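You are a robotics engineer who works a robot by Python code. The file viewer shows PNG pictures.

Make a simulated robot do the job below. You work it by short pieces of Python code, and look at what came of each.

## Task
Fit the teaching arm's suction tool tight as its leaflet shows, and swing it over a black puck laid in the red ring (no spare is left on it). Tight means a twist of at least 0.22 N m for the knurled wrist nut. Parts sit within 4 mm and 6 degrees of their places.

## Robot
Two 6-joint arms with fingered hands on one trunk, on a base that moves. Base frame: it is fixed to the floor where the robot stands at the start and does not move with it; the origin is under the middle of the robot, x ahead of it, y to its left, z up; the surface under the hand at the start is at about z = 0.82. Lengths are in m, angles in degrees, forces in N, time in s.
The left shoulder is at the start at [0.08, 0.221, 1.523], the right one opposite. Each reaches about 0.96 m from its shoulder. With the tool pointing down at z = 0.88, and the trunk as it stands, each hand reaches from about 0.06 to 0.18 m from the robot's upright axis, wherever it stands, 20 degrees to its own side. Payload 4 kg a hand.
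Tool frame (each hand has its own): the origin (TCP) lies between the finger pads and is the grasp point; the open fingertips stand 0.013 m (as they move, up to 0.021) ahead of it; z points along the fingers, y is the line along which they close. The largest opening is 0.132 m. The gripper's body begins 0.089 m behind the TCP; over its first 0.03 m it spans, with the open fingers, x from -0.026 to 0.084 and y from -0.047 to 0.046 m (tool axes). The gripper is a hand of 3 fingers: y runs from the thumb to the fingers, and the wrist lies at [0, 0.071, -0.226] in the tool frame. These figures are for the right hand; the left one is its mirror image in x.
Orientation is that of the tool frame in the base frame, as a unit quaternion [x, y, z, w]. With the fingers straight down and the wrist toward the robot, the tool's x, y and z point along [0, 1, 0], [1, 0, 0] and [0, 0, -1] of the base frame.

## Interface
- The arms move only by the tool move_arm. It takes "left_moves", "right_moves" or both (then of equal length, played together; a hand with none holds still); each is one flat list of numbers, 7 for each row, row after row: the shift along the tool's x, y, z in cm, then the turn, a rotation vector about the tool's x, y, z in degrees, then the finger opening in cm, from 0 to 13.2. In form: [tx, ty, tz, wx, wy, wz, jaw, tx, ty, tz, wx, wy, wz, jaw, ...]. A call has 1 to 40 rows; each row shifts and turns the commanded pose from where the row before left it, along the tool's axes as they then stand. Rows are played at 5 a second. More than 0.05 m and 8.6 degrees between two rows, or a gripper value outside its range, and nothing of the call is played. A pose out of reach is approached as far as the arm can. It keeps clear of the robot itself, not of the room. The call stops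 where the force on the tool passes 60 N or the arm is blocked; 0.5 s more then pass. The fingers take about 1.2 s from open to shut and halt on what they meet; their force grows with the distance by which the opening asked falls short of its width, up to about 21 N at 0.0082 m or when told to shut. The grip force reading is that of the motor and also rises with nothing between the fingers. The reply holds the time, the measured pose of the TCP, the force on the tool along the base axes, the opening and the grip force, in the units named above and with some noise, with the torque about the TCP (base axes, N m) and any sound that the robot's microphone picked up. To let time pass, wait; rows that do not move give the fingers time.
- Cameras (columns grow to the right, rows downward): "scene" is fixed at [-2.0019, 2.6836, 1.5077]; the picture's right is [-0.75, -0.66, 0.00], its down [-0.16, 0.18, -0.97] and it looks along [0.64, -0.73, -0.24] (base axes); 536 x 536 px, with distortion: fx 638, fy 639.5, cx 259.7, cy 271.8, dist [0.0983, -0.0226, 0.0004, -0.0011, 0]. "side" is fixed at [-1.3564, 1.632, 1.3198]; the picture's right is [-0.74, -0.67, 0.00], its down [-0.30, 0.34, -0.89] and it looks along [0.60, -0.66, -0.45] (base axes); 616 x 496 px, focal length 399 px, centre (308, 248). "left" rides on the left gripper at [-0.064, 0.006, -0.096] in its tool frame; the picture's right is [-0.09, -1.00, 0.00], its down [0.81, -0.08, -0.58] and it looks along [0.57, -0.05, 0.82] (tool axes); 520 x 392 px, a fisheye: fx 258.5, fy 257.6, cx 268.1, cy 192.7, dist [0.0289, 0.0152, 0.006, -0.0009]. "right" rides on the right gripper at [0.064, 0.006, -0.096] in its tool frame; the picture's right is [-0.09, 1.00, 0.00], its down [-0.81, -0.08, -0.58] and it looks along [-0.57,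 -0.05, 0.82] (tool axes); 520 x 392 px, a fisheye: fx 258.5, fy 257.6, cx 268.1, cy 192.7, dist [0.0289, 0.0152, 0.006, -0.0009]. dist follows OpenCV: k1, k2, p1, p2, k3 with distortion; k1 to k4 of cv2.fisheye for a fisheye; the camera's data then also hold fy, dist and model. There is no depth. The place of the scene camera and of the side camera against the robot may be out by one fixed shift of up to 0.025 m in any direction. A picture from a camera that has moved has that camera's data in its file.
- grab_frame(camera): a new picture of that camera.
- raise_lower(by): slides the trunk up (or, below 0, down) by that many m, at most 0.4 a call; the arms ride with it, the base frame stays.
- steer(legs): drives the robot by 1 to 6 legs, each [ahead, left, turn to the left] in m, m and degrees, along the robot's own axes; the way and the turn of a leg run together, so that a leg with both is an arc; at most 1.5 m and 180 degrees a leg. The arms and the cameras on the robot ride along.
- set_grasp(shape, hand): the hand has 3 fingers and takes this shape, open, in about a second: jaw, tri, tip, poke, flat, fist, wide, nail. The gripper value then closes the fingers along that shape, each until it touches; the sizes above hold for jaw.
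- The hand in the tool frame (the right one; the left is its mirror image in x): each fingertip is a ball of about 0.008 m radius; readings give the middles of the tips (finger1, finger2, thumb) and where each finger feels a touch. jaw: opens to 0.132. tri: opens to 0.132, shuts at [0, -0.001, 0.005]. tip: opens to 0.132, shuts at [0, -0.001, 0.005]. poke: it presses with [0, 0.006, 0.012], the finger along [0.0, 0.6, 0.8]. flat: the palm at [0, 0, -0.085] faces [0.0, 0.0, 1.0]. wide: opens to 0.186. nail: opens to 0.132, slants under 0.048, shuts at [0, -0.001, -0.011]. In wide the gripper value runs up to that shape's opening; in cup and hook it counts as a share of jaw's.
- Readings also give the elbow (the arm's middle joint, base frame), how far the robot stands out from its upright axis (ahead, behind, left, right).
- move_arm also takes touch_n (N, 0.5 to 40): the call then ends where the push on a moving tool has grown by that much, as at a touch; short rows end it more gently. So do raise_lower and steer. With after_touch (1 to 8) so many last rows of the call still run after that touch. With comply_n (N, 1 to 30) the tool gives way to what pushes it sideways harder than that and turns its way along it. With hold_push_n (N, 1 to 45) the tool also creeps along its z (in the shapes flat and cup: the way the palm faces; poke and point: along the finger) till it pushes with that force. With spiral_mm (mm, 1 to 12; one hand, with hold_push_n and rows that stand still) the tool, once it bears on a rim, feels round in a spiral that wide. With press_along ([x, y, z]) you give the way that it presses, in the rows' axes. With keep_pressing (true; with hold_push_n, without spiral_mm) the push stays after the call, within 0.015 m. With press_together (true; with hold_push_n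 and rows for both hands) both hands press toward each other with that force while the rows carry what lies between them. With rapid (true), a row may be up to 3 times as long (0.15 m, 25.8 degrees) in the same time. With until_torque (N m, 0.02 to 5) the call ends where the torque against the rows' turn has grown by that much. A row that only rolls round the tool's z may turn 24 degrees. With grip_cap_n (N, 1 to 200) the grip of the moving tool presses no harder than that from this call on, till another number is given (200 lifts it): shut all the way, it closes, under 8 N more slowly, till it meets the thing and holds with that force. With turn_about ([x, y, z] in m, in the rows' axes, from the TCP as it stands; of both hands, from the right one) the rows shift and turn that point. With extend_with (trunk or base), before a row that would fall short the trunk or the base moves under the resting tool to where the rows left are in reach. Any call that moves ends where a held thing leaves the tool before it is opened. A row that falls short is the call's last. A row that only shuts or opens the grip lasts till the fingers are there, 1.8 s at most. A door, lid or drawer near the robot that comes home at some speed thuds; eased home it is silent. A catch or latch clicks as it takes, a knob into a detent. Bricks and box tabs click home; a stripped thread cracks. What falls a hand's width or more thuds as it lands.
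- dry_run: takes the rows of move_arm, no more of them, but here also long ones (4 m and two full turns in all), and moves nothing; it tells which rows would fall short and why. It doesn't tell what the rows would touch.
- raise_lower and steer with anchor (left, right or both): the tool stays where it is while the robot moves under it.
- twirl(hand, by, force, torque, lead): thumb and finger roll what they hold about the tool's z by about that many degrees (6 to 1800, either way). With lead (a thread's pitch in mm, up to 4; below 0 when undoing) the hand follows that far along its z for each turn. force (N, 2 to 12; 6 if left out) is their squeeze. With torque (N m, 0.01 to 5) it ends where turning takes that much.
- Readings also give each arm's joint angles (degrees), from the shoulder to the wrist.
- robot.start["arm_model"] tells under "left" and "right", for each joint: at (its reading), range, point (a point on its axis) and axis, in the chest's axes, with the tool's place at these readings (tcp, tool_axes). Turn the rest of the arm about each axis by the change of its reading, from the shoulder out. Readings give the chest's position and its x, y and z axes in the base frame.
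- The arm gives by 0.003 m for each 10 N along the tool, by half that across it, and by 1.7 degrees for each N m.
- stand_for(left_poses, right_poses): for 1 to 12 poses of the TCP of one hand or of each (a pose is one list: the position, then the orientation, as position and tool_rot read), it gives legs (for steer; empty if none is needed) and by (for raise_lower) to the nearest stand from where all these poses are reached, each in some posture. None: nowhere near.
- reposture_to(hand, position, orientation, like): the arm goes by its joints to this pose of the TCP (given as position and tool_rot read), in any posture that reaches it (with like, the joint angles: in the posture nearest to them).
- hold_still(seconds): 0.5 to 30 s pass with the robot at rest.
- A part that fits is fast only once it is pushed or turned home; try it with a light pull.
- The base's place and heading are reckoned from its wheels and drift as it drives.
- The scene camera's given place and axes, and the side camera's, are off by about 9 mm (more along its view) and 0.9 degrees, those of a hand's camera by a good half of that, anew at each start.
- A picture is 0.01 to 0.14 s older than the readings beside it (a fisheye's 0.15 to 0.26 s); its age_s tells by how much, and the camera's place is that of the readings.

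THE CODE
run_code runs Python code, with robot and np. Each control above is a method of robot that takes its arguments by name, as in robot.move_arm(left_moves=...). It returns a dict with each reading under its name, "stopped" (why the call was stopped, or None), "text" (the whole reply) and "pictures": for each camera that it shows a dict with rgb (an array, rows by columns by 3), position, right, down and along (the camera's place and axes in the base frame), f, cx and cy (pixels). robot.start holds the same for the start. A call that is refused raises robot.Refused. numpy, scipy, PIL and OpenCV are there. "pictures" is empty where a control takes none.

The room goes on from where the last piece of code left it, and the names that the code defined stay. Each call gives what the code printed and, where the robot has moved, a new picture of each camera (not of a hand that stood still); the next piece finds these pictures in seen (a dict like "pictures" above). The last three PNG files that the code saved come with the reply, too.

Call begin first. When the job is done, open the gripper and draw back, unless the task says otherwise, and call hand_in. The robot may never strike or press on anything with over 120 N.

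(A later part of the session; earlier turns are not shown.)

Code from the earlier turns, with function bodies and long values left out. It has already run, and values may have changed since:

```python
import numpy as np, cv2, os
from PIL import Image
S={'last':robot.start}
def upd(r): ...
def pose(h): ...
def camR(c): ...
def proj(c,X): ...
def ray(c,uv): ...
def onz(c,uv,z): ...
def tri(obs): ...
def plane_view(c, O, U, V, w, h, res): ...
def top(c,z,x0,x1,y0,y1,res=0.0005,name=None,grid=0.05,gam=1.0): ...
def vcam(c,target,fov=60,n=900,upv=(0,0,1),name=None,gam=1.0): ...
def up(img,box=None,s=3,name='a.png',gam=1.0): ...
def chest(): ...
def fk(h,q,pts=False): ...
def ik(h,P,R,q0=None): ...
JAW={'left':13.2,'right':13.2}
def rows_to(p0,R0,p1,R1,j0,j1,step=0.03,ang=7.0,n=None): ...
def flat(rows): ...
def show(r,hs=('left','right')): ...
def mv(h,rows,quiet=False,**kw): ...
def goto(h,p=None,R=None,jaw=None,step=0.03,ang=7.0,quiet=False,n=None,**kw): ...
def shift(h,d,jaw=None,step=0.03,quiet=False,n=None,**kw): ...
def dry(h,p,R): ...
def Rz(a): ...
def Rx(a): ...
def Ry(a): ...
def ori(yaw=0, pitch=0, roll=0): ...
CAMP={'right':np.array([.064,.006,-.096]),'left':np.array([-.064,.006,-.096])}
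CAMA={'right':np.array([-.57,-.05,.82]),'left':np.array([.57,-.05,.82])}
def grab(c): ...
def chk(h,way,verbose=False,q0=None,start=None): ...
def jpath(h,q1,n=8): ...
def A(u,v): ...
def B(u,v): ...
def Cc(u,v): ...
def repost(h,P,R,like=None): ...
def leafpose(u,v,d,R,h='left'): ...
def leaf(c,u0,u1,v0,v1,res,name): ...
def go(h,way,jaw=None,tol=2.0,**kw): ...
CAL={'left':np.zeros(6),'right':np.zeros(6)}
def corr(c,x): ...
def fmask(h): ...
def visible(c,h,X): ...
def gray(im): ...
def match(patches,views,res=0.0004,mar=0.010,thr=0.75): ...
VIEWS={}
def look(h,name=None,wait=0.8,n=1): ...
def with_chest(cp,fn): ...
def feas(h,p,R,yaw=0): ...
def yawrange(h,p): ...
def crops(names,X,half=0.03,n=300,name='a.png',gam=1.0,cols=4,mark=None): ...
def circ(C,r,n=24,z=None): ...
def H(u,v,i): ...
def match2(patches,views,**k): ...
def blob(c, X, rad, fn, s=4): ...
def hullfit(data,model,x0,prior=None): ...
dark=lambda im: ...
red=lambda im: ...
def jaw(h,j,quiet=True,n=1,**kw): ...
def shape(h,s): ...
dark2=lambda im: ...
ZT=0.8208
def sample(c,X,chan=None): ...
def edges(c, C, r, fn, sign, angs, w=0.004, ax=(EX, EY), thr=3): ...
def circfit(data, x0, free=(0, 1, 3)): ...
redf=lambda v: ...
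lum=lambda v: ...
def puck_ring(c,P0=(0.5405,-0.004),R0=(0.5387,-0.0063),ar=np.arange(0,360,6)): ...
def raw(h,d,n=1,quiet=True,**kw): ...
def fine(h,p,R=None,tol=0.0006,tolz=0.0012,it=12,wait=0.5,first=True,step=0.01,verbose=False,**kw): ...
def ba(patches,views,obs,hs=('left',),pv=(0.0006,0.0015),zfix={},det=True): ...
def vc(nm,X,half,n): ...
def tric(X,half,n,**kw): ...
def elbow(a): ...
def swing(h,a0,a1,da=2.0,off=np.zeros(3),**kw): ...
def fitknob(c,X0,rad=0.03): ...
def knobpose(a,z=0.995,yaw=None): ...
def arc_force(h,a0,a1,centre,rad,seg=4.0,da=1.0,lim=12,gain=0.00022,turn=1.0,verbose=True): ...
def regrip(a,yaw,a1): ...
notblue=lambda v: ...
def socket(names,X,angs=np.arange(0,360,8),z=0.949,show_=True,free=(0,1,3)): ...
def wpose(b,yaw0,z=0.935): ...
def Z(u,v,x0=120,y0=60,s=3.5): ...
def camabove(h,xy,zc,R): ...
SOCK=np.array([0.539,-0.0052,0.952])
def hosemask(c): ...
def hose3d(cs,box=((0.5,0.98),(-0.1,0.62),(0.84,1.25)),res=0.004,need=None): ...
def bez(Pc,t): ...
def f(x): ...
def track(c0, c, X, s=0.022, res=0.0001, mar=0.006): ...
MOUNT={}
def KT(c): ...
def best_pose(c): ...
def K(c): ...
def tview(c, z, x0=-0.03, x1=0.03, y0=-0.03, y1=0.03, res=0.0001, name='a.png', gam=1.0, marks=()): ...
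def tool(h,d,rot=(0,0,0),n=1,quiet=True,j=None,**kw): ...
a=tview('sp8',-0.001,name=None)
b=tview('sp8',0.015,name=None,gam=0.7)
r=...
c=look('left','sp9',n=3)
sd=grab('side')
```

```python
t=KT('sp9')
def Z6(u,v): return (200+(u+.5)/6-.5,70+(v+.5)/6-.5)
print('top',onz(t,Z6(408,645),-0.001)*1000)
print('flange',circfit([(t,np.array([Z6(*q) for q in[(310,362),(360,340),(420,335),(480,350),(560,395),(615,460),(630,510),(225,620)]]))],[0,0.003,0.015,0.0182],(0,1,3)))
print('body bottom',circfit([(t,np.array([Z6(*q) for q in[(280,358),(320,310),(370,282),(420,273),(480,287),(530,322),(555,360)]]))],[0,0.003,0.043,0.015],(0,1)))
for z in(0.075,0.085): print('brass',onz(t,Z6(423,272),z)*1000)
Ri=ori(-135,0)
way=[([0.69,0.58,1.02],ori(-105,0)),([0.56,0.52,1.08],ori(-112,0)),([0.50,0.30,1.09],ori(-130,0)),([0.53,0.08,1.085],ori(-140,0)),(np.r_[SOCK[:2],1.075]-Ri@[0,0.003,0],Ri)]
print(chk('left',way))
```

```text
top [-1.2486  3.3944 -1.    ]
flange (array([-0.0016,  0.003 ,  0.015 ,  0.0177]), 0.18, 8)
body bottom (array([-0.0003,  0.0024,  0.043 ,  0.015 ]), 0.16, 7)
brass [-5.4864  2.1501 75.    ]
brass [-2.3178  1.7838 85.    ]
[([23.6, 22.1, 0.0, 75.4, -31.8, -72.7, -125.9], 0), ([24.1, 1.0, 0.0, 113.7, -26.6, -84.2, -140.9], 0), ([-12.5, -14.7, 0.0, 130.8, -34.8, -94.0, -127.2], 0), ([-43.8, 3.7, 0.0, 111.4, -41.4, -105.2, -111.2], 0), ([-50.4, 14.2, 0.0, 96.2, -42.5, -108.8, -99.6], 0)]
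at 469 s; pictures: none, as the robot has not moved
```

```python
go('left',way,step=0.025); c=look('left','sp10',n=2); print(best_pose(c)[0])
up(c,(180,30,360,220),5,'a.png',gam=0.8)
for R_ in(ori(90,60),ori(100,50),ori(150,0)@Ry(-25),ori(130,20)):
    print(R_@CAMA['right'],R_@CAMP['right'],R_@[0,0.071,-0.226],ik('right',np.array([0.53,-0.19,0.96]),R_))
```

```text
t=479.5 stopped=None
 left p=[0.5394, -0.0022, 1.0742] q=[0.925, -0.381, 0.0, 0.001] F=[0.6, -1.2, -1.6] T=[-0.02, 0.0, 0.01] open=0.0067 grip=14.0 J=[-50.7, 13.4, 0.0, 97.3, -42.7, -109.4, -99.4]
 extra: {'left_touch': [[-0.0087, 0.0078, 0.005], [0.0074, 0.0072, 0.0051], [-0.0001, -0.006, 0.004]], "left joints allow a turn about the tool's z of": [80.0, -10.0]}
[ 0.5393 -0.0017  1.0743]
[ 0.57    0.6851 -0.4533] [-0.064  -0.0801  0.0532] [-0.     -0.1602  0.1745] (array([  32.2,    2.8,    0. ,   82.5,   16.8,  -96.1, -121.8]), 0.0)
[ 0.4578  0.6859 -0.5654] [-0.0509 -0.0797  0.0663] [ 0.0221 -0.1256  0.1997] (array([  26.2,    2.6,    0. ,   87. ,    8. ,  -95.6, -125.7]), 0.0)
[ 0.4749  0.7225 -0.5023] [-0.0545 -0.0824  0.06  ] [-0.1092 -0.0472  0.2048] (array([  23.3,  -20.6,    0. ,  109.7,   19.5,  -46.7, -171.9]), 0.0)
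[ 0.2866  0.5452 -0.7876] [-0.0315 -0.062   0.0923] [ 0.0068 -0.0081  0.2367] (array([   9.7,   -5.5,    0. ,  102. ,  -13. ,  -81.3, -139.3]), 0.0)
at 480 s; pictures: scene, left, side, a.png
```

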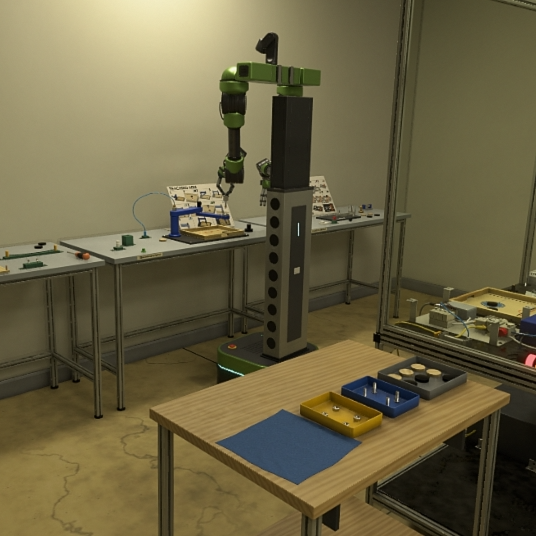

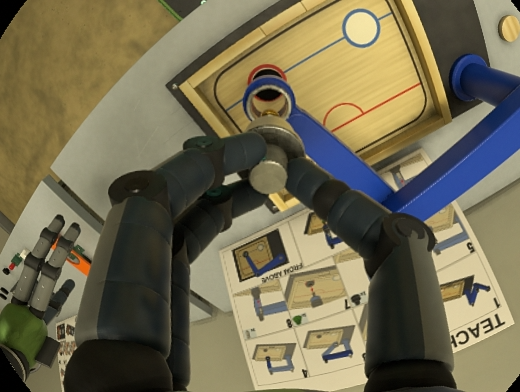

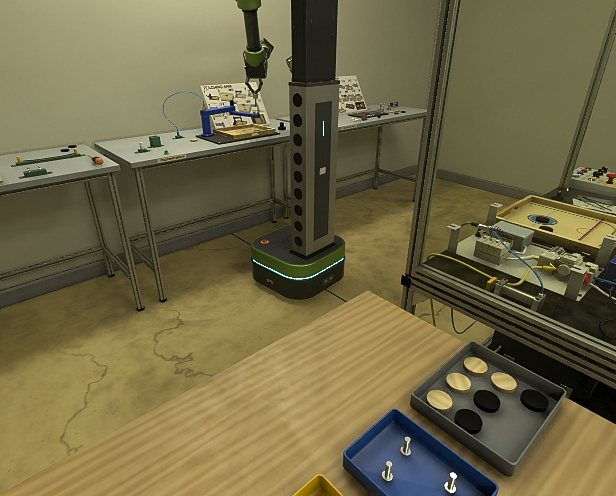

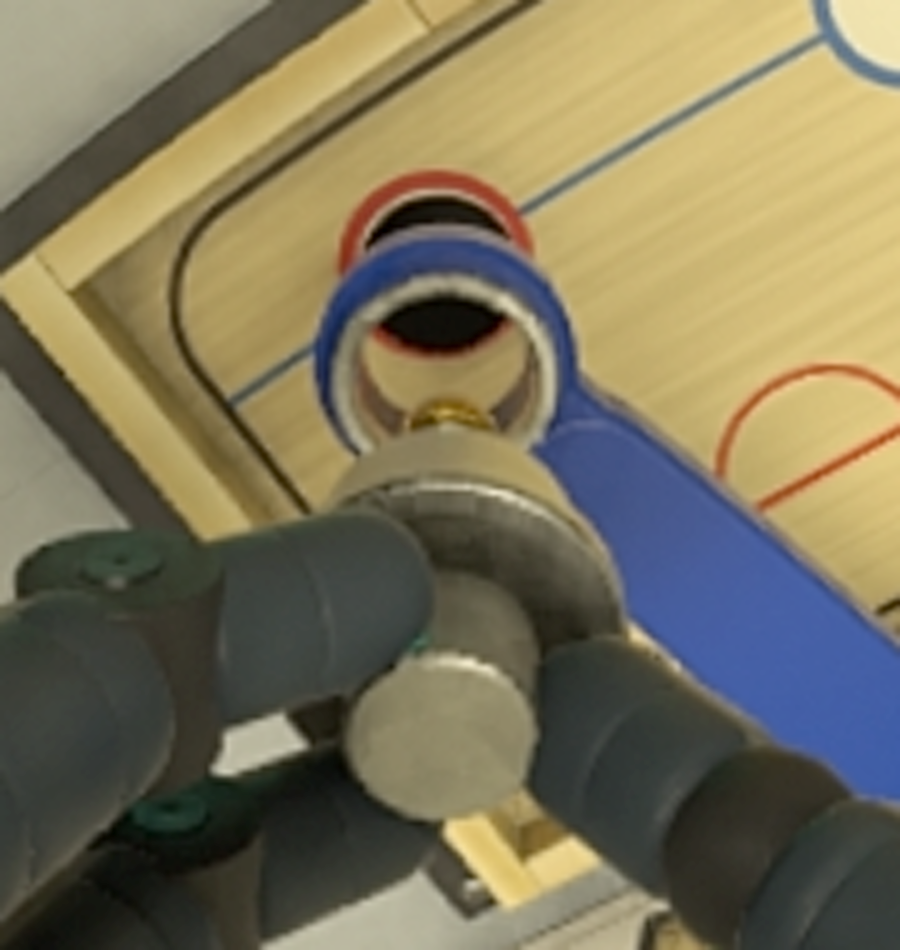

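```python
RV=ori(90,65); PV=np.array([0.45,-0.135,0.945])
way=[([0.46,-0.28,1.0],ori(100,30)),([0.45,-0.20,0.97],RV),(PV,RV)]
print(chk('right',way))
go('right',way,quiet=True); c=look('right','sv1',n=3)
crops(['sv1'],np.r_[SOCK[:2],0.98],0.10,900,'a.png',gam=0.8,mark=[np.array([np.r_[SOCK[:2],z] for z in np.arange(0.85,1.1,0.01)])])
```

```text
[([34.9, -7.2, 0.0, 109.5, -7.2, -95.2, -135.9], 0), ([42.7, -4.6, 0.0, 90.0, 18.4, -102.3, -131.3], 0), ([33.7, -9.8, 0.0, 90.7, 20.6, -95.1, -124.3], 0)]
at 486 s; pictures: scene, right, side, a.png
```

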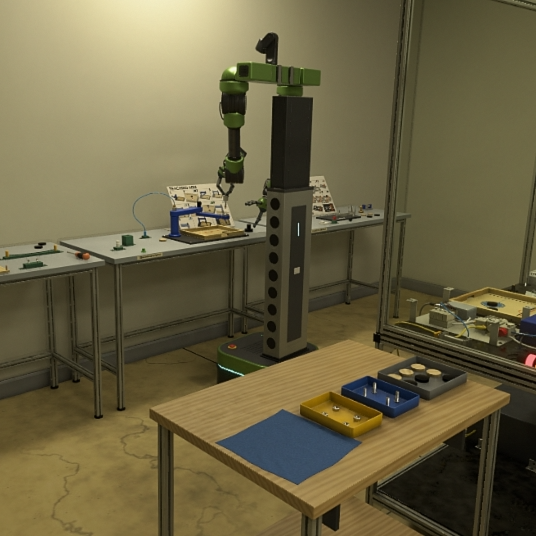

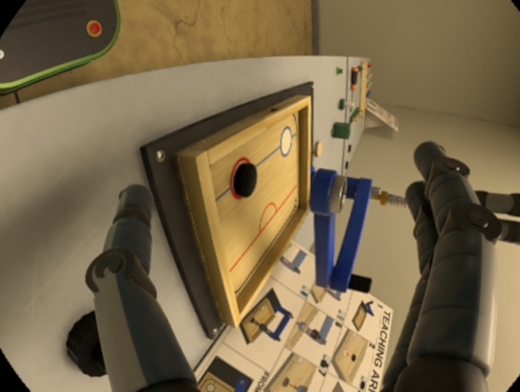

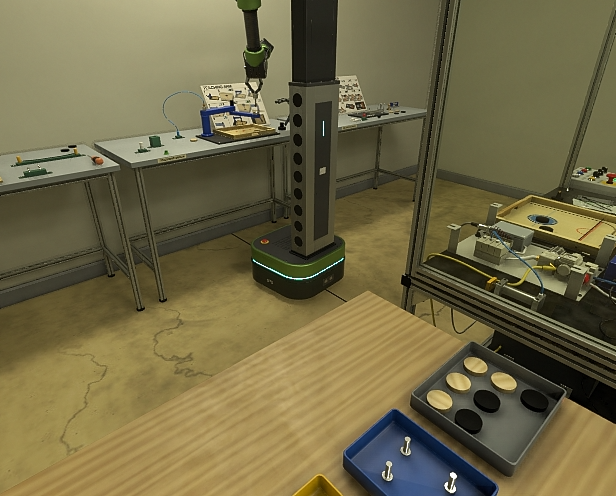

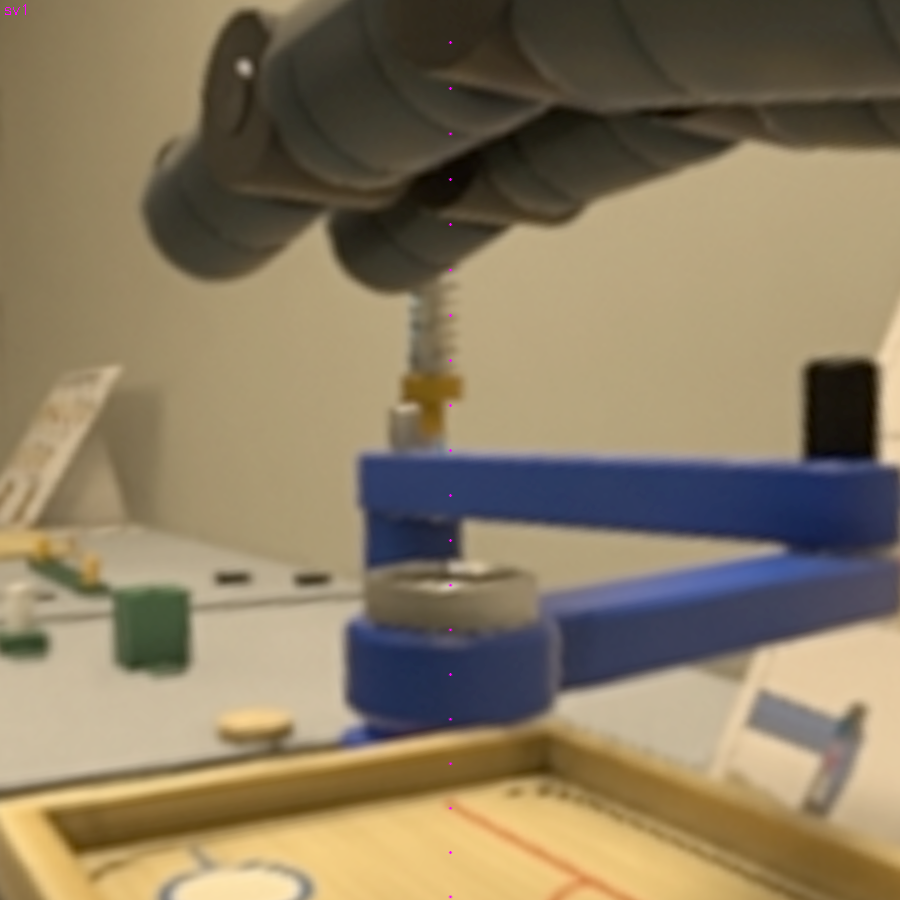

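```python
raw('left',[0.0026,-0.0023,0],2)
r=raw('left',[0,0,-0.072],15,touch_n=3,quiet=False)
cl=look('left','sp11',n=2); cr=look('right','sv2',wait=0,n=3); print(best_pose(cl)[0])
ax=[np.array([np.r_[SOCK[:2],z] for z in np.arange(0.85,1.1,0.01)])]
a=crops(['sv2'],np.r_[SOCK[:2],0.955],0.05,700,None,gam=0.8,mark=ax)
b=crops(['sp11'],np.r_[SOCK[:2],0.955],0.04,700,None,gam=0.8,mark=ax)
Image.fromarray(np.hstack([a,b])).save('a.png')
```

```text
t=490.5 stopped=None
 left p=[0.5465, -0.0026, 1.0032] q=[0.925, -0.381, 0.0, 0.001] F=[0.4, -0.2, -0.9] T=[0.01, 0.0, 0.01] open=0.0068 grip=13.8 J=[-50.1, 12.5, 0.0, 86.5, -40.6, -100.2, -91.8]
 extra: {'left_touch': [[-0.007, 0.0075, 0.0038], [0.0072, 0.0071, 0.0057], [0.0001, -0.0064, 0.0043]], "left joints allow a turn about the tool's z of": [80.0, -20.0]}
[ 0.5468 -0.0021  1.0025]
at 491 s; pictures: scene, left, side, a.png
```

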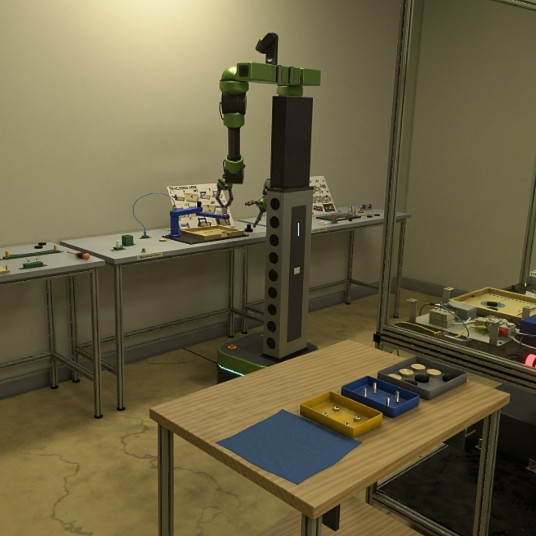

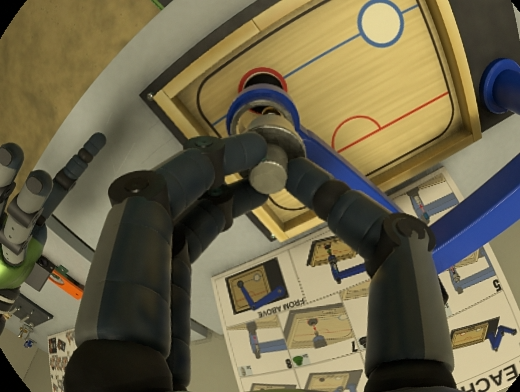

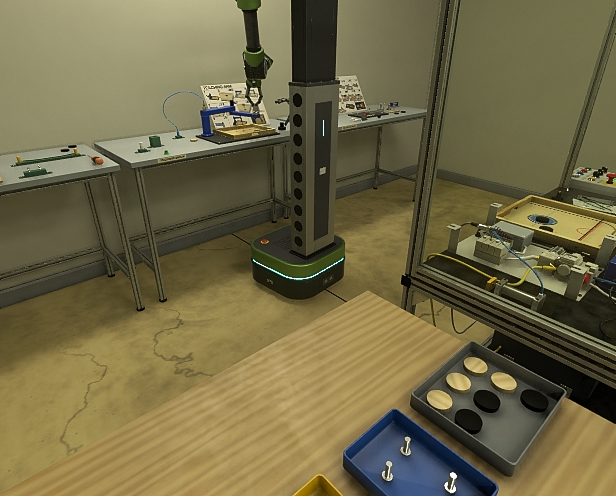

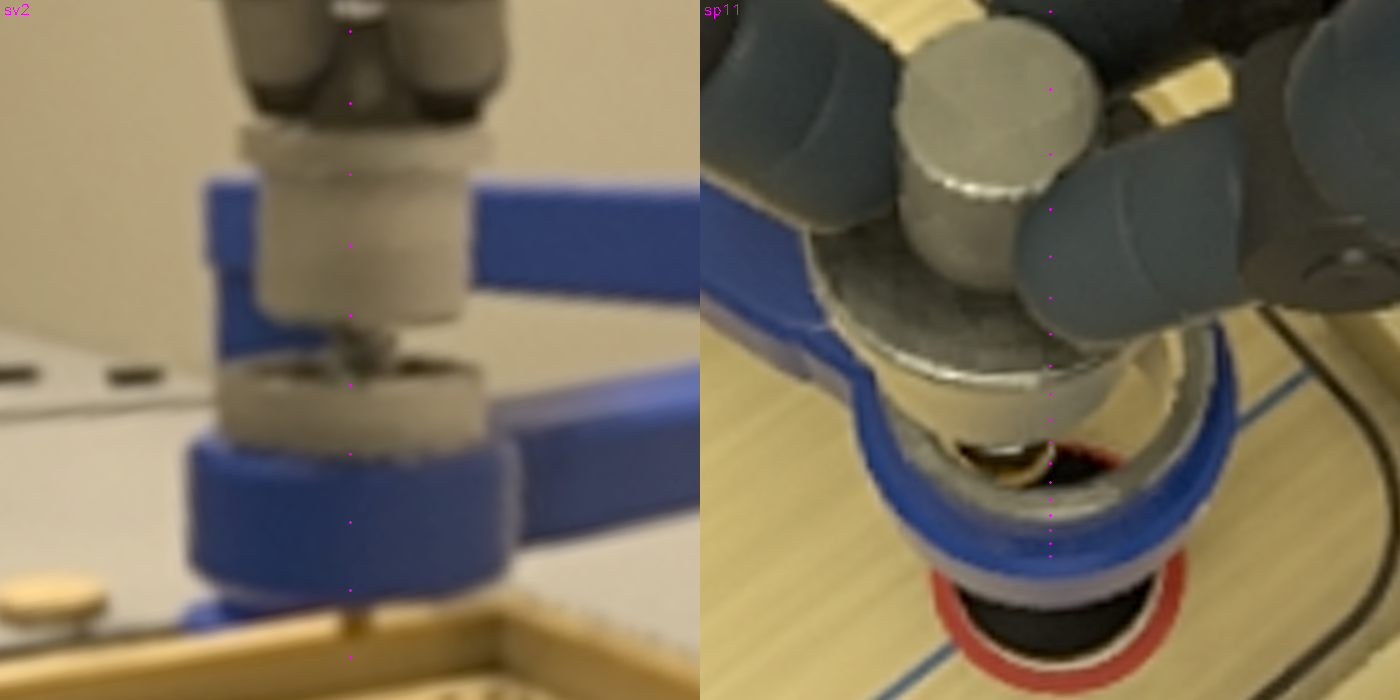

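```python
raw('left',[-0.0043,-0.0028,-0.002],3)
def two(nl,nr,X,hl=0.04,hr=0.05,n=700,gam=0.8,nn=2):
    cl=look('left',nl,n=nn); cr=look('right',nr,wait=0,n=3); print('L',best_pose(cl)[0],S['last'].get('left_mean force'),'R',best_pose(cr)[0],S['last'].get('right_mean force'))
    ax=[np.array([np.r_[X[:2],z] for z in np.arange(0.85,1.12,0.01)])]
    a=crops([nr],X,hr,n,None,gam=gam,mark=ax); b=crops([nl],X,hl,n,None,gam=gam,mark=ax)
    print('right dirs',vc(nr,X,hr,n)['right'],vc(nl,X,hl,n)['right'],'mm/px',2000*hr/n,2000*hl/n)
    Image.fromarray(np.hstack([a,b])).save('a.png')
two('sp12','sv3',np.r_[SOCK[:2],0.955])
```

```text
L [ 0.5424 -0.0059  1.0018] [0.05, 0.01, -1.07] R [ 0.4511 -0.1343  0.9451] [-0.29, -0.18, 0.12]
right dirs [ 0.8092 -0.5875  0.    ] [-0.6186 -0.7857  0.    ] mm/px 0.14285714285714285 0.11428571428571428
at 493 s; pictures: scene, left, side, a.png
```

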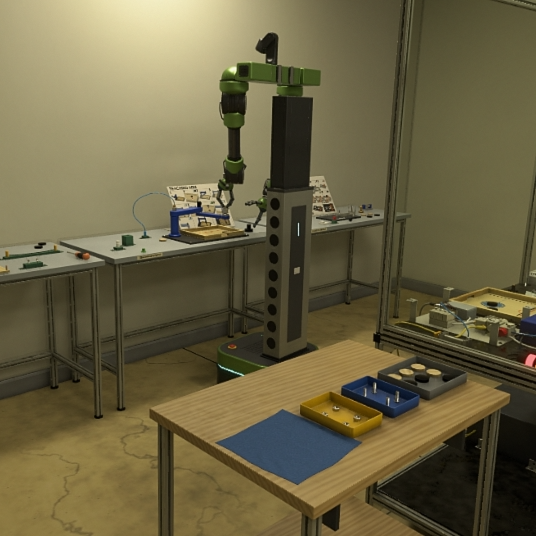

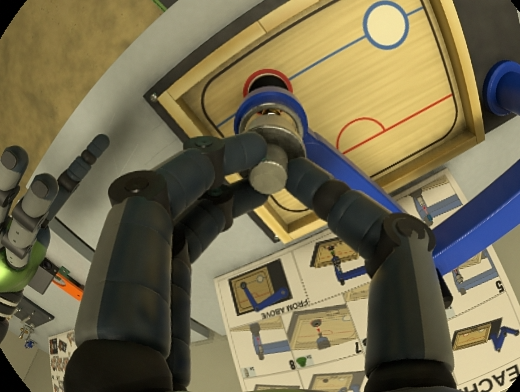

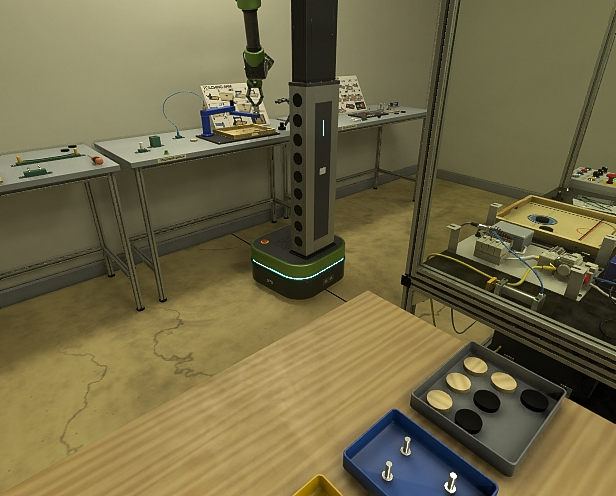

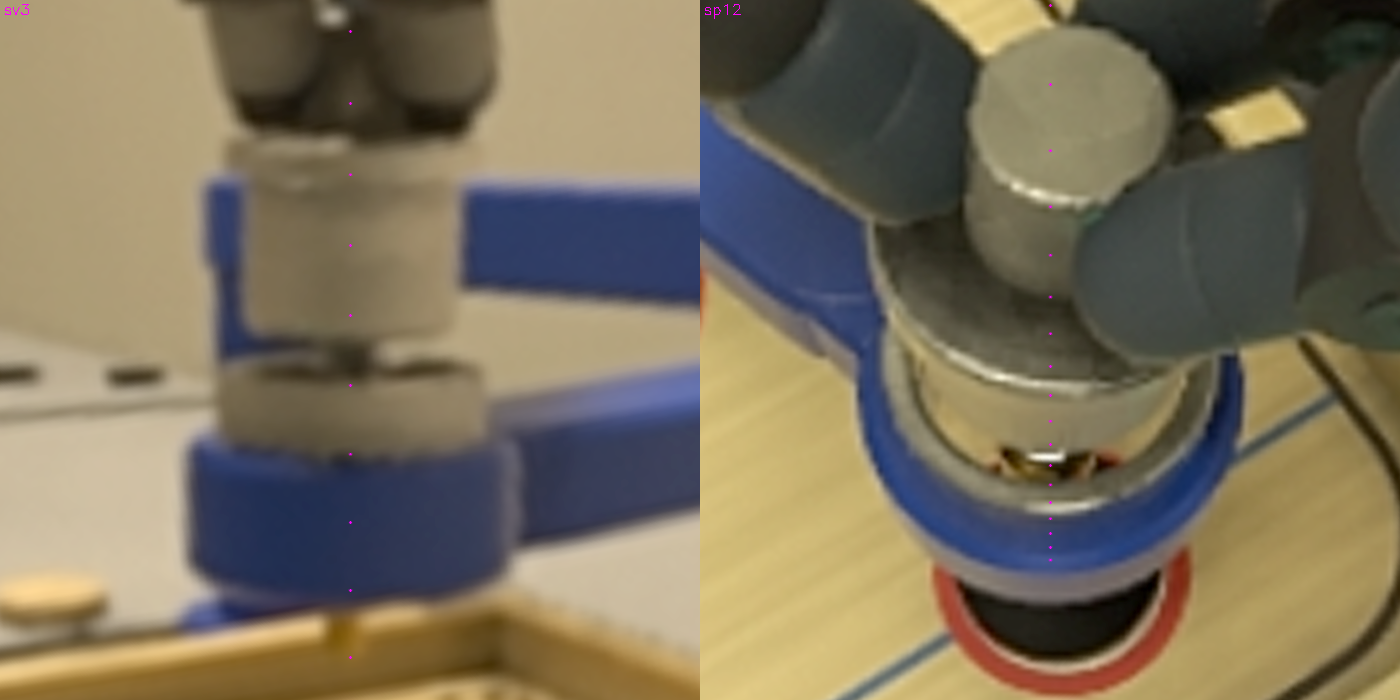

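```python
r=raw('left',[0,0,-0.032],20,touch_n=4,quiet=False)
two('sp13','sv4',np.r_[SOCK[:2],0.955]); show(S['last'],('left',))
```

```text
t=497.7 stopped=stopped in row 20 (left hand): the force on the tool changed by as much as was asked; the commanded pose now lies on the row's line, as far along as the tool got
 left p=[0.5427, -0.0048, 0.9744] q=[0.925, -0.381, 0.0, 0.001] F=[0.9, -0.5, -0.1] T=[-0.01, -0.03, 0.04] open=0.0062 grip=14.1 J=[-50.6, 12.2, 0.0, 82.2, -40.1, -96.9, -88.3]
 extra: {'left_touch': [[-0.0081, 0.0079, 0.0047], [0.0068, 0.0061, 0.0058], [0.0003, -0.0073, 0.0038]], "left joints allow a turn about the tool's z of": [80.0, -30.0], 'stopped in row 20 (left hand)': "the force on the tool changed by as much as was asked; the commanded pose now lies on the row's line, as far along as the tool got"}
L [ 0.5425 -0.0039  0.9745] [0.07, -0.19, 0.2] R [ 0.4511 -0.1343  0.9452] [-0.31, 0.15, -0.01]
right dirs [ 0.8091 -0.5877  0.    ] [-0.6412 -0.7674  0.    ] mm/px 0.14285714285714285 0.11428571428571428
t=498.5 stopped=None
 left p=[0.5425, -0.0045, 0.9745] q=[0.925, -0.381, 0.0, 0.001] F=[-0.2, 0.0, 0.0] T=[-0.03, 0.01, -0.03] open=0.0062 grip=13.8 J=[-50.6, 12.1, 0.0, 82.2, -40.1, -96.9, -88.3]
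 extra: {'left_mean force': [0.07, -0.19, 0.2], 'left_touch': [[-0.0081, 0.0082, 0.005], [0.0068, 0.0068, 0.0046], [-0.0002, -0.007, 0.0037]], 'right_mean force': [-0.31, 0.15, -0.01]}
at 498 s; pictures: scene, left, side, a.png
```

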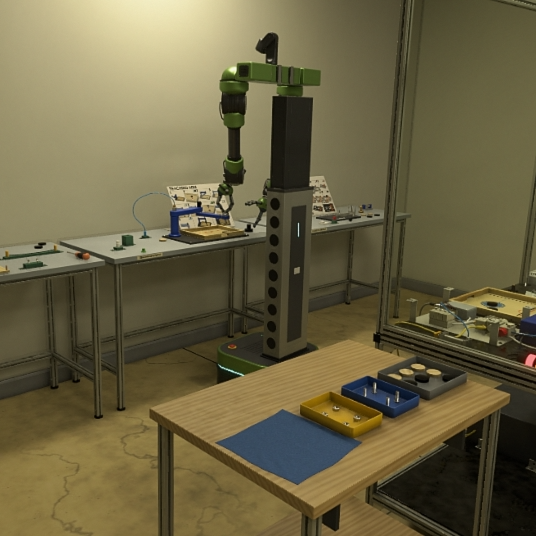

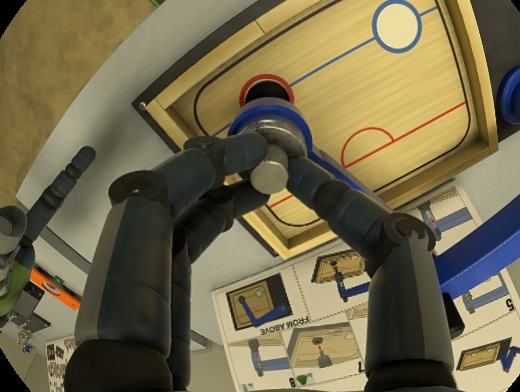

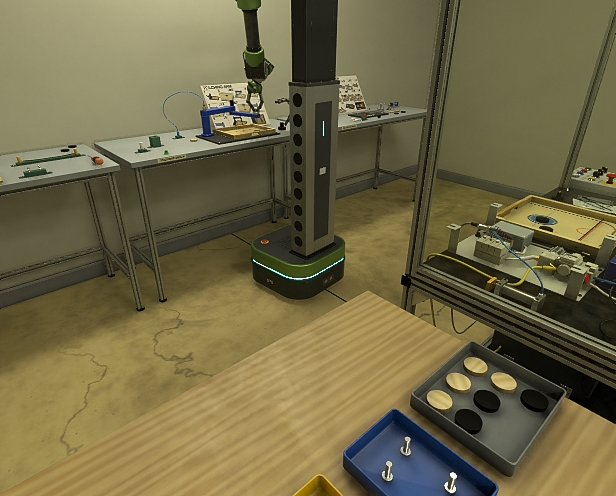

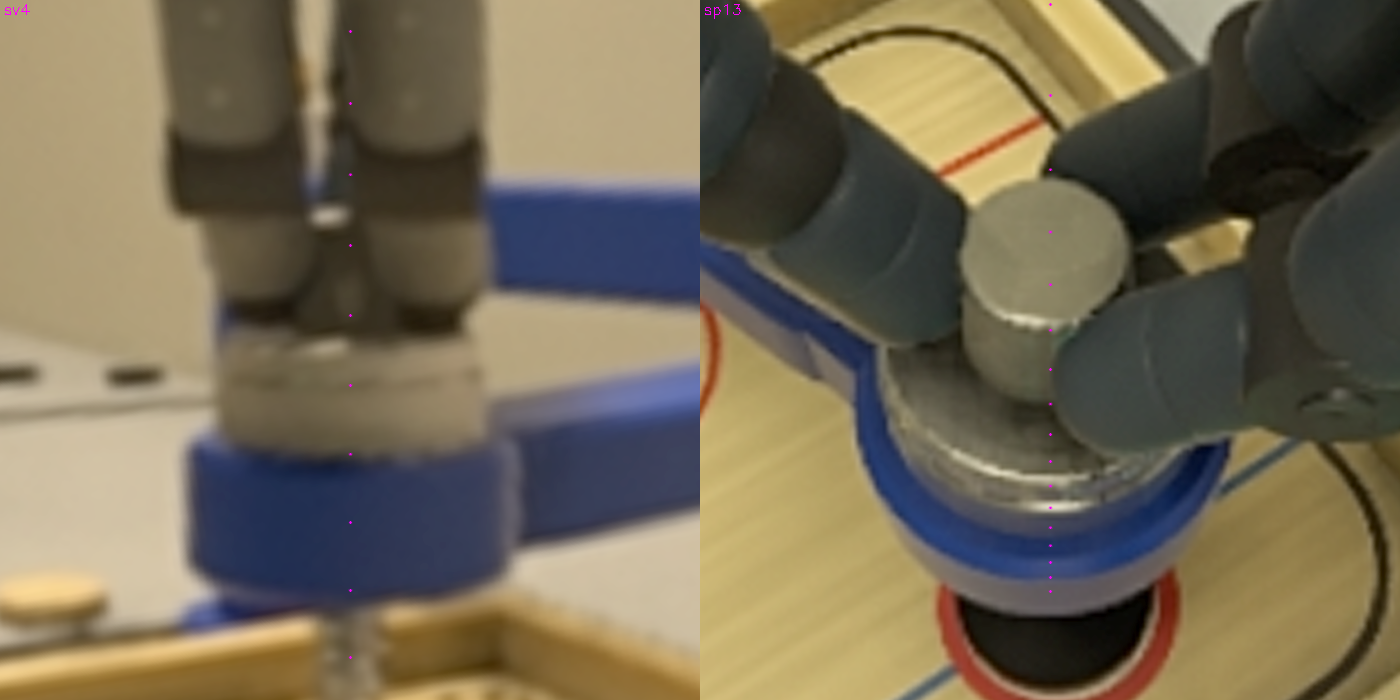

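```python
jaw('left',2.0); jaw('left',4.5)
raw('left',[0,0,0.06],5)
cr=look('right','sv5',n=3)
crops(['sv5'],np.r_[SOCK[:2],0.915],0.08,1000,'a.png',gam=0.8,mark=[np.array([np.r_[SOCK[:2],z] for z in np.arange(0.85,1.0,0.01)])])
LV=ori(-90,65); LP=np.array([0.46,0.125,0.95])
wayL=[([0.52,0.10,1.04],ori(-135,5)),([0.48,0.20,1.0],ori(-105,35)),([0.46,0.18,0.97],LV),(LP,LV)]
print(chk('left',wayL))
```

```text
[([-39.4, 0.0, 0.0, 108.7, -35.6, -102.1, -105.5], 0), ([-6.1, -11.4, 0.0, 112.4, -5.0, -100.3, -100.0], 0), ([11.3, -15.8, 0.0, 100.1, 24.5, -89.7, -102.7], 0), ([-0.4, -15.9, 0.0, 96.7, 25.3, -81.7, -93.6], 0)]
at 503 s; pictures: scene, left, side, a.png
```

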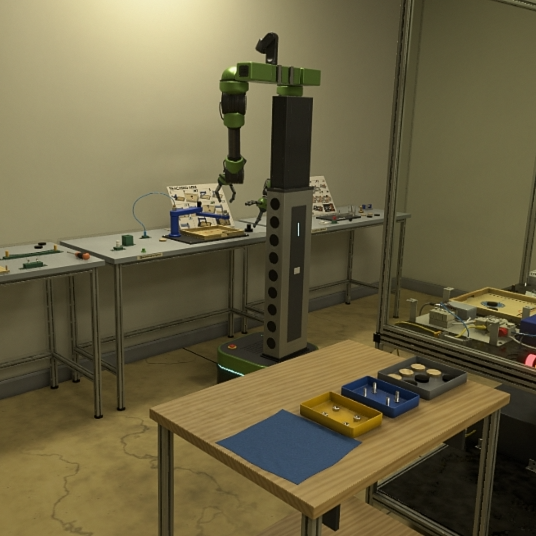

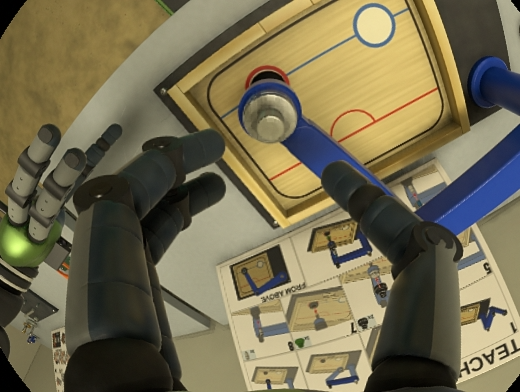

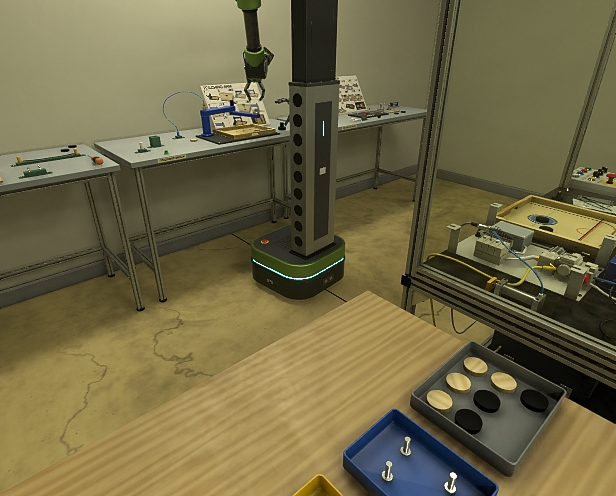

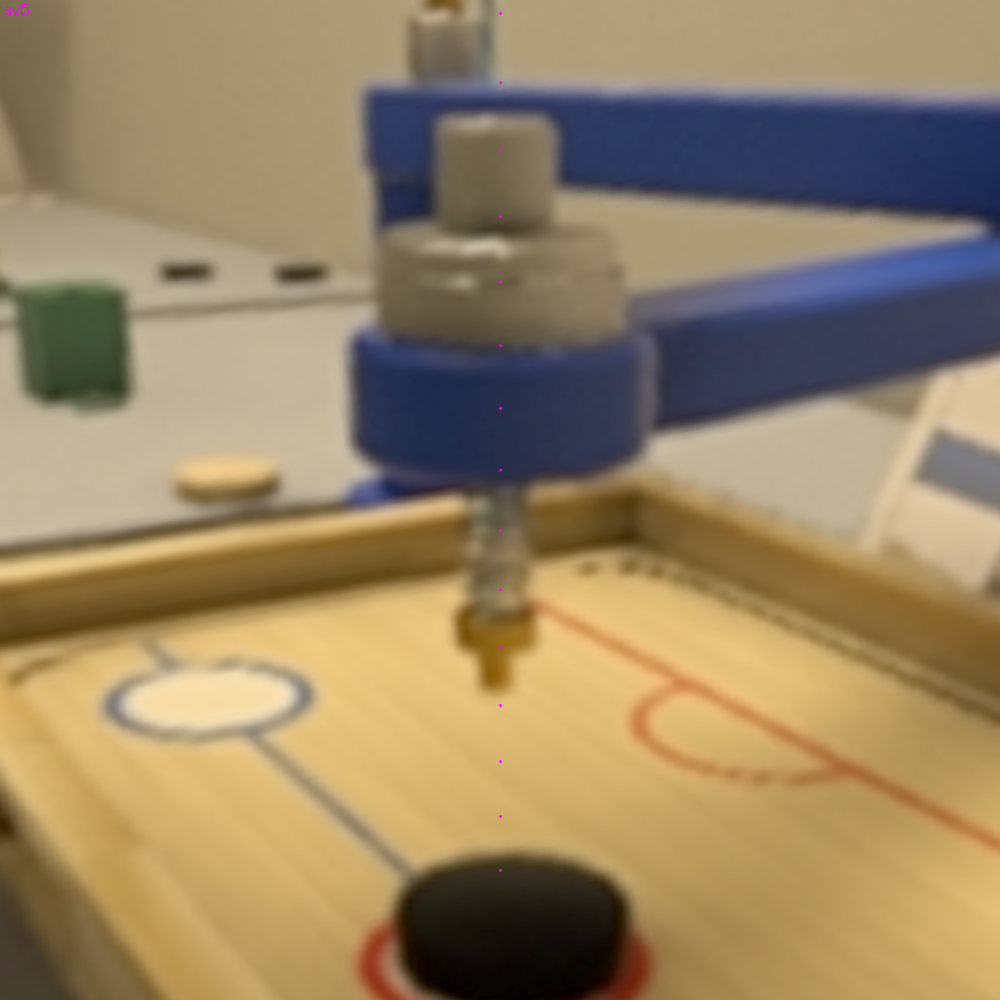

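```python
LP=np.array([0.46,0.175,0.955]); wayL[-1]=(LP,LV); wayL[-2]=([0.46,0.21,0.98],LV)
go('left',wayL,jaw=13.2,quiet=True,grip_cap_n=200)
look('left','lv1',n=3)
NUT=np.array([0.5525,-0.228,0.865]); Rn=ori(135,0)
way=[([0.45,-0.21,0.98],ori(95,55)),([0.49,-0.24,0.97],ori(115,15)),([0.52,-0.25,0.93],Rn)]
go('right',way,quiet=True); look('right','n1',n=2)
go('right',(np.r_[NUT[:2],0.895],Rn),jaw=7.5,quiet=True); look('right','n2',n=2)
prof=lambda C:[circ(C,0.013),circ(C,0.0245,z=ZT),circ(C,0.0245,z=ZT+0.018)]
crops(['n1','n2','p2','r7'],NUT-[0,0,0.022],0.04,380,'a.png',gam=0.5,mark=prof(NUT))
crops(['lv1'],np.r_[SOCK[:2],0.93],0.07,800,'b.png',gam=0.8,mark=[np.array([np.r_[SOCK[:2],z] for z in np.arange(0.85,1.0,0.01)])])
```

```text
at 518 s; pictures: scene, right, left, side, a.png, b.png
```

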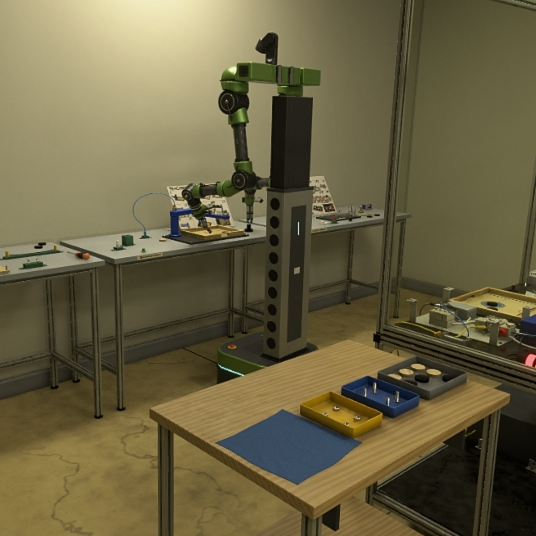

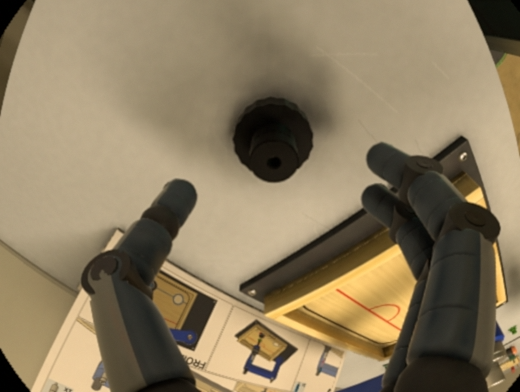

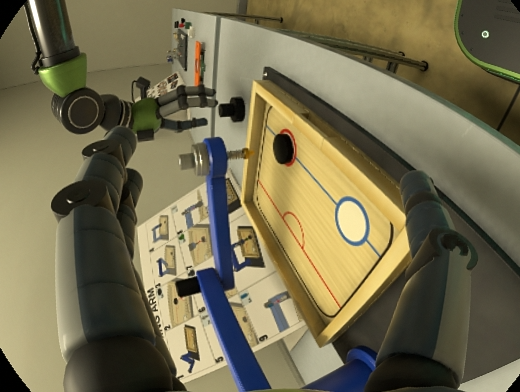

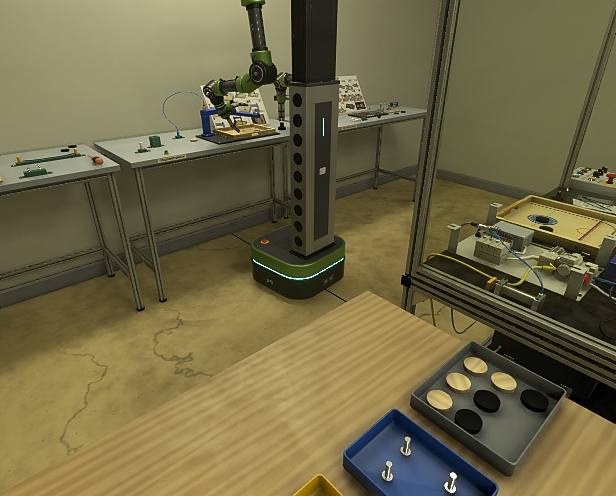

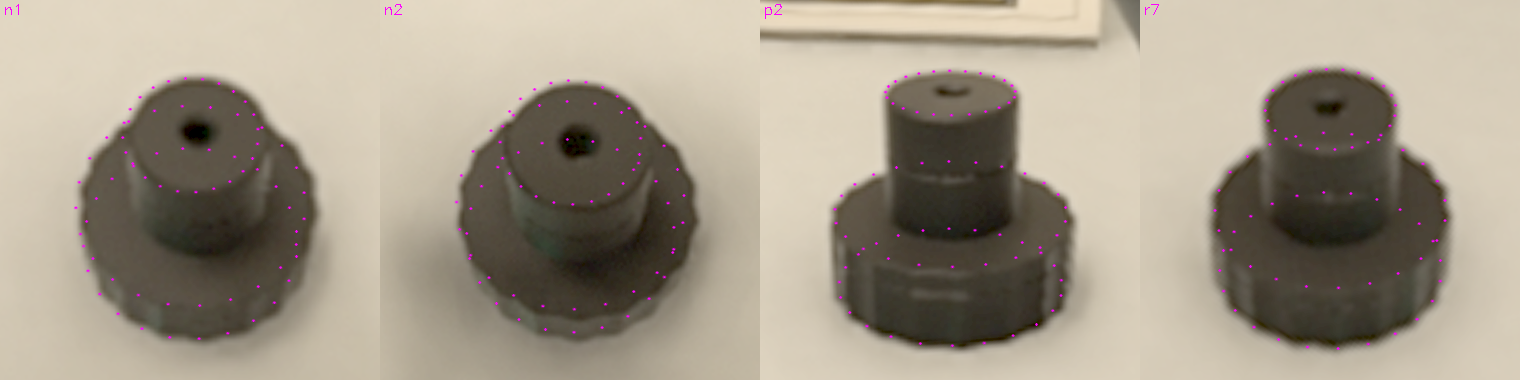

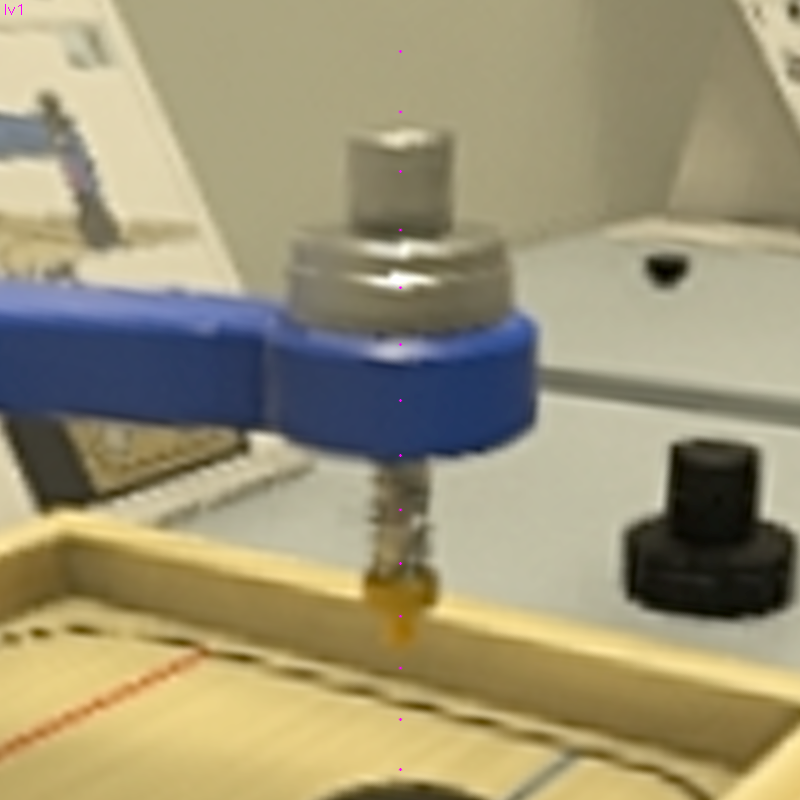

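```python
X,e=tric(NUT-[0,0,0.022],0.04,380,n1=(197,132),n2=(196,141)); print(X,e)
NUT[:2]=onz(vc('n2',NUT-[0,0,0.022],0.04,380),(196,141),0.865)[:2]; print(NUT)
r=goto('right',np.r_[NUT[:2],0.838]-Rn@[0,0.0012,0],Rn,step=0.008,touch_n=4)
c=look('right','n3',n=2); p,R=best_pose(c); print(p)
a=tview('n3',p[2]-0.865,name=None,gam=0.5); b=tview('n3',p[2]-0.838,name=None,gam=0.5)
Image.fromarray(np.hstack([a,b])).save('a.png')
```

```text
[ 0.5513 -0.2307  0.8694] [0.1, 0.1]
[ 0.553 -0.229  0.865]
t=520.5 stopped=None
 right p=[0.5543, -0.2303, 0.836] q=[-0.383, 0.924, 0.001, 0.0] F=[-0.5, -0.4, -0.6] T=[-0.02, 0.02, 0.0] open=0.0763 grip=0.1 J=[7.5, -7.5, 0.0, 81.3, -33.4, -45.3, -124.7]
 extra: {"right joints allow a turn about the tool's z of": [320.0, -20.0]}
[ 0.5537 -0.2304  0.8369]
at 521 s; pictures: scene, right, side, a.png
```

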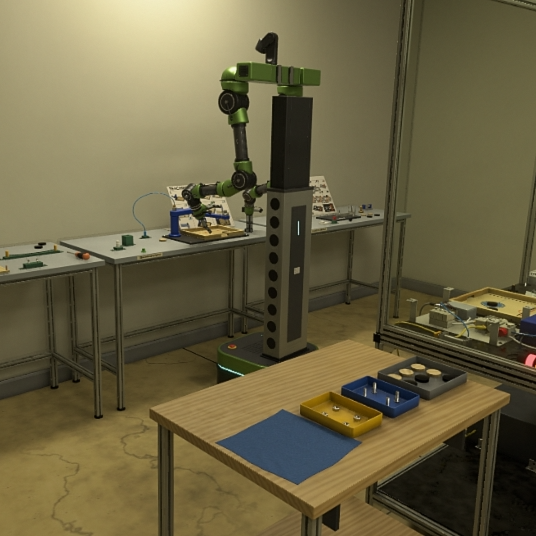

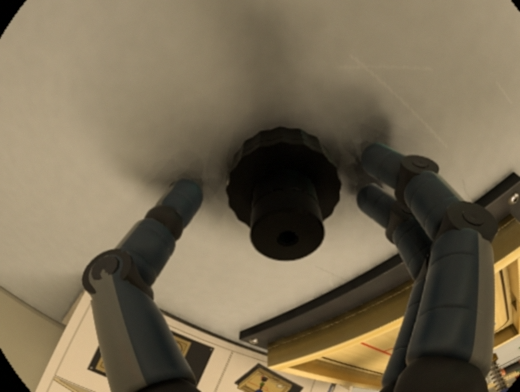

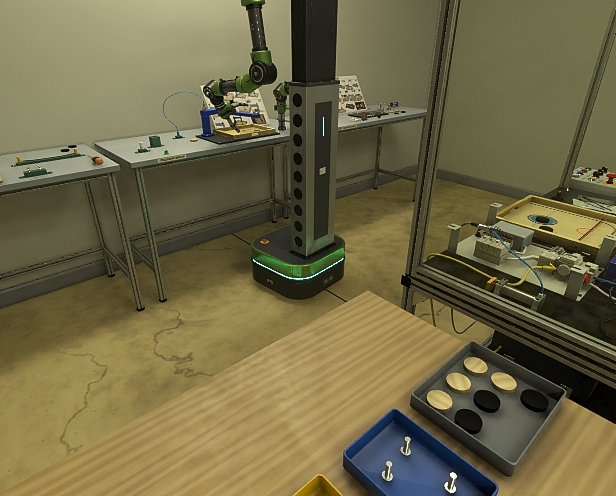

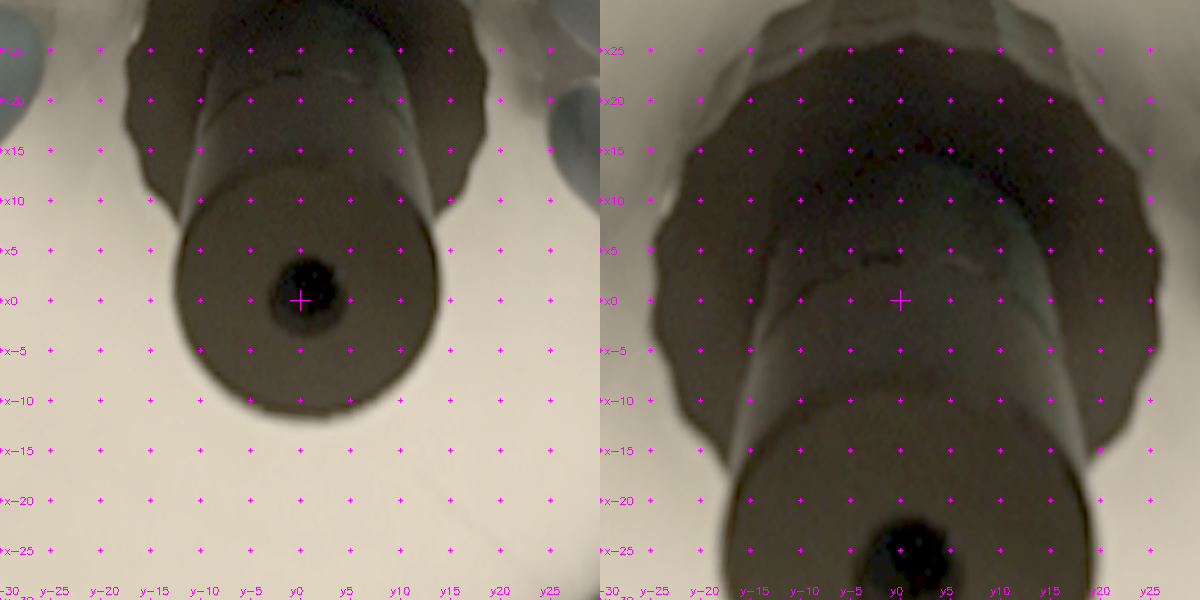

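```python
tool('right',[0.0005,0,-0.0005])
r=jaw('right',0,quiet=False,grip_cap_n=12)
c=look('right','n4',n=2)
r=tool('right',[0,0,-0.012],n=4); r=tool('right',[0,0,-0.04],n=4)
c=look('right','n5',n=2); show(S['last'],('right',))
a=tview('n4',-0.028,name=None,gam=0.5); b=tview('n5',-0.028,name=None,gam=0.5)
Image.fromarray(np.hstack([a,b])).save('a.png')
```

```text
t=523.7 stopped=None
 right p=[0.553, -0.2312, 0.8368] q=[-0.383, 0.924, 0.001, 0.0] F=[0.7, -0.6, 0.1] T=[0.01, 0.0, 0.03] open=0.0441 grip=12.2 J=[7.6, -7.5, 0.0, 81.3, -33.5, -45.1, -124.7]
 extra: {'left_mean force': [0.06, -0.1, 0.08], 'right_mean force': [-0.09, -0.16, 0.04], 'right_touch': [[0.0089, 0.0252, 0.0048], [-0.0093, 0.0259, 0.0051], [-0.0002, -0.024, 0.003]], "right joints allow a turn about the tool's z of": [320.0, -20.0]}
t=527.8 stopped=None
 right p=[0.5533, -0.2302, 0.8884] q=[-0.383, 0.924, 0.001, 0.0] F=[-0.9, 0.1, 0.2] T=[0.03, -0.02, -0.02] open=0.0446 grip=12.0 J=[7.7, -10.0, 0.0, 92.7, -29.4, -52.7, -131.0]
 extra: {'left_mean force': [-0.03, -0.08, -0.14], 'right_mean force': [-0.15, -0.18, -0.29], 'right_touch': [[0.0092, 0.0247, 0.0054], [-0.0086, 0.0262, 0.0055], [-0.0001, -0.0244, 0.0037]]}
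at 528 s; pictures: scene, right, side, a.png
```

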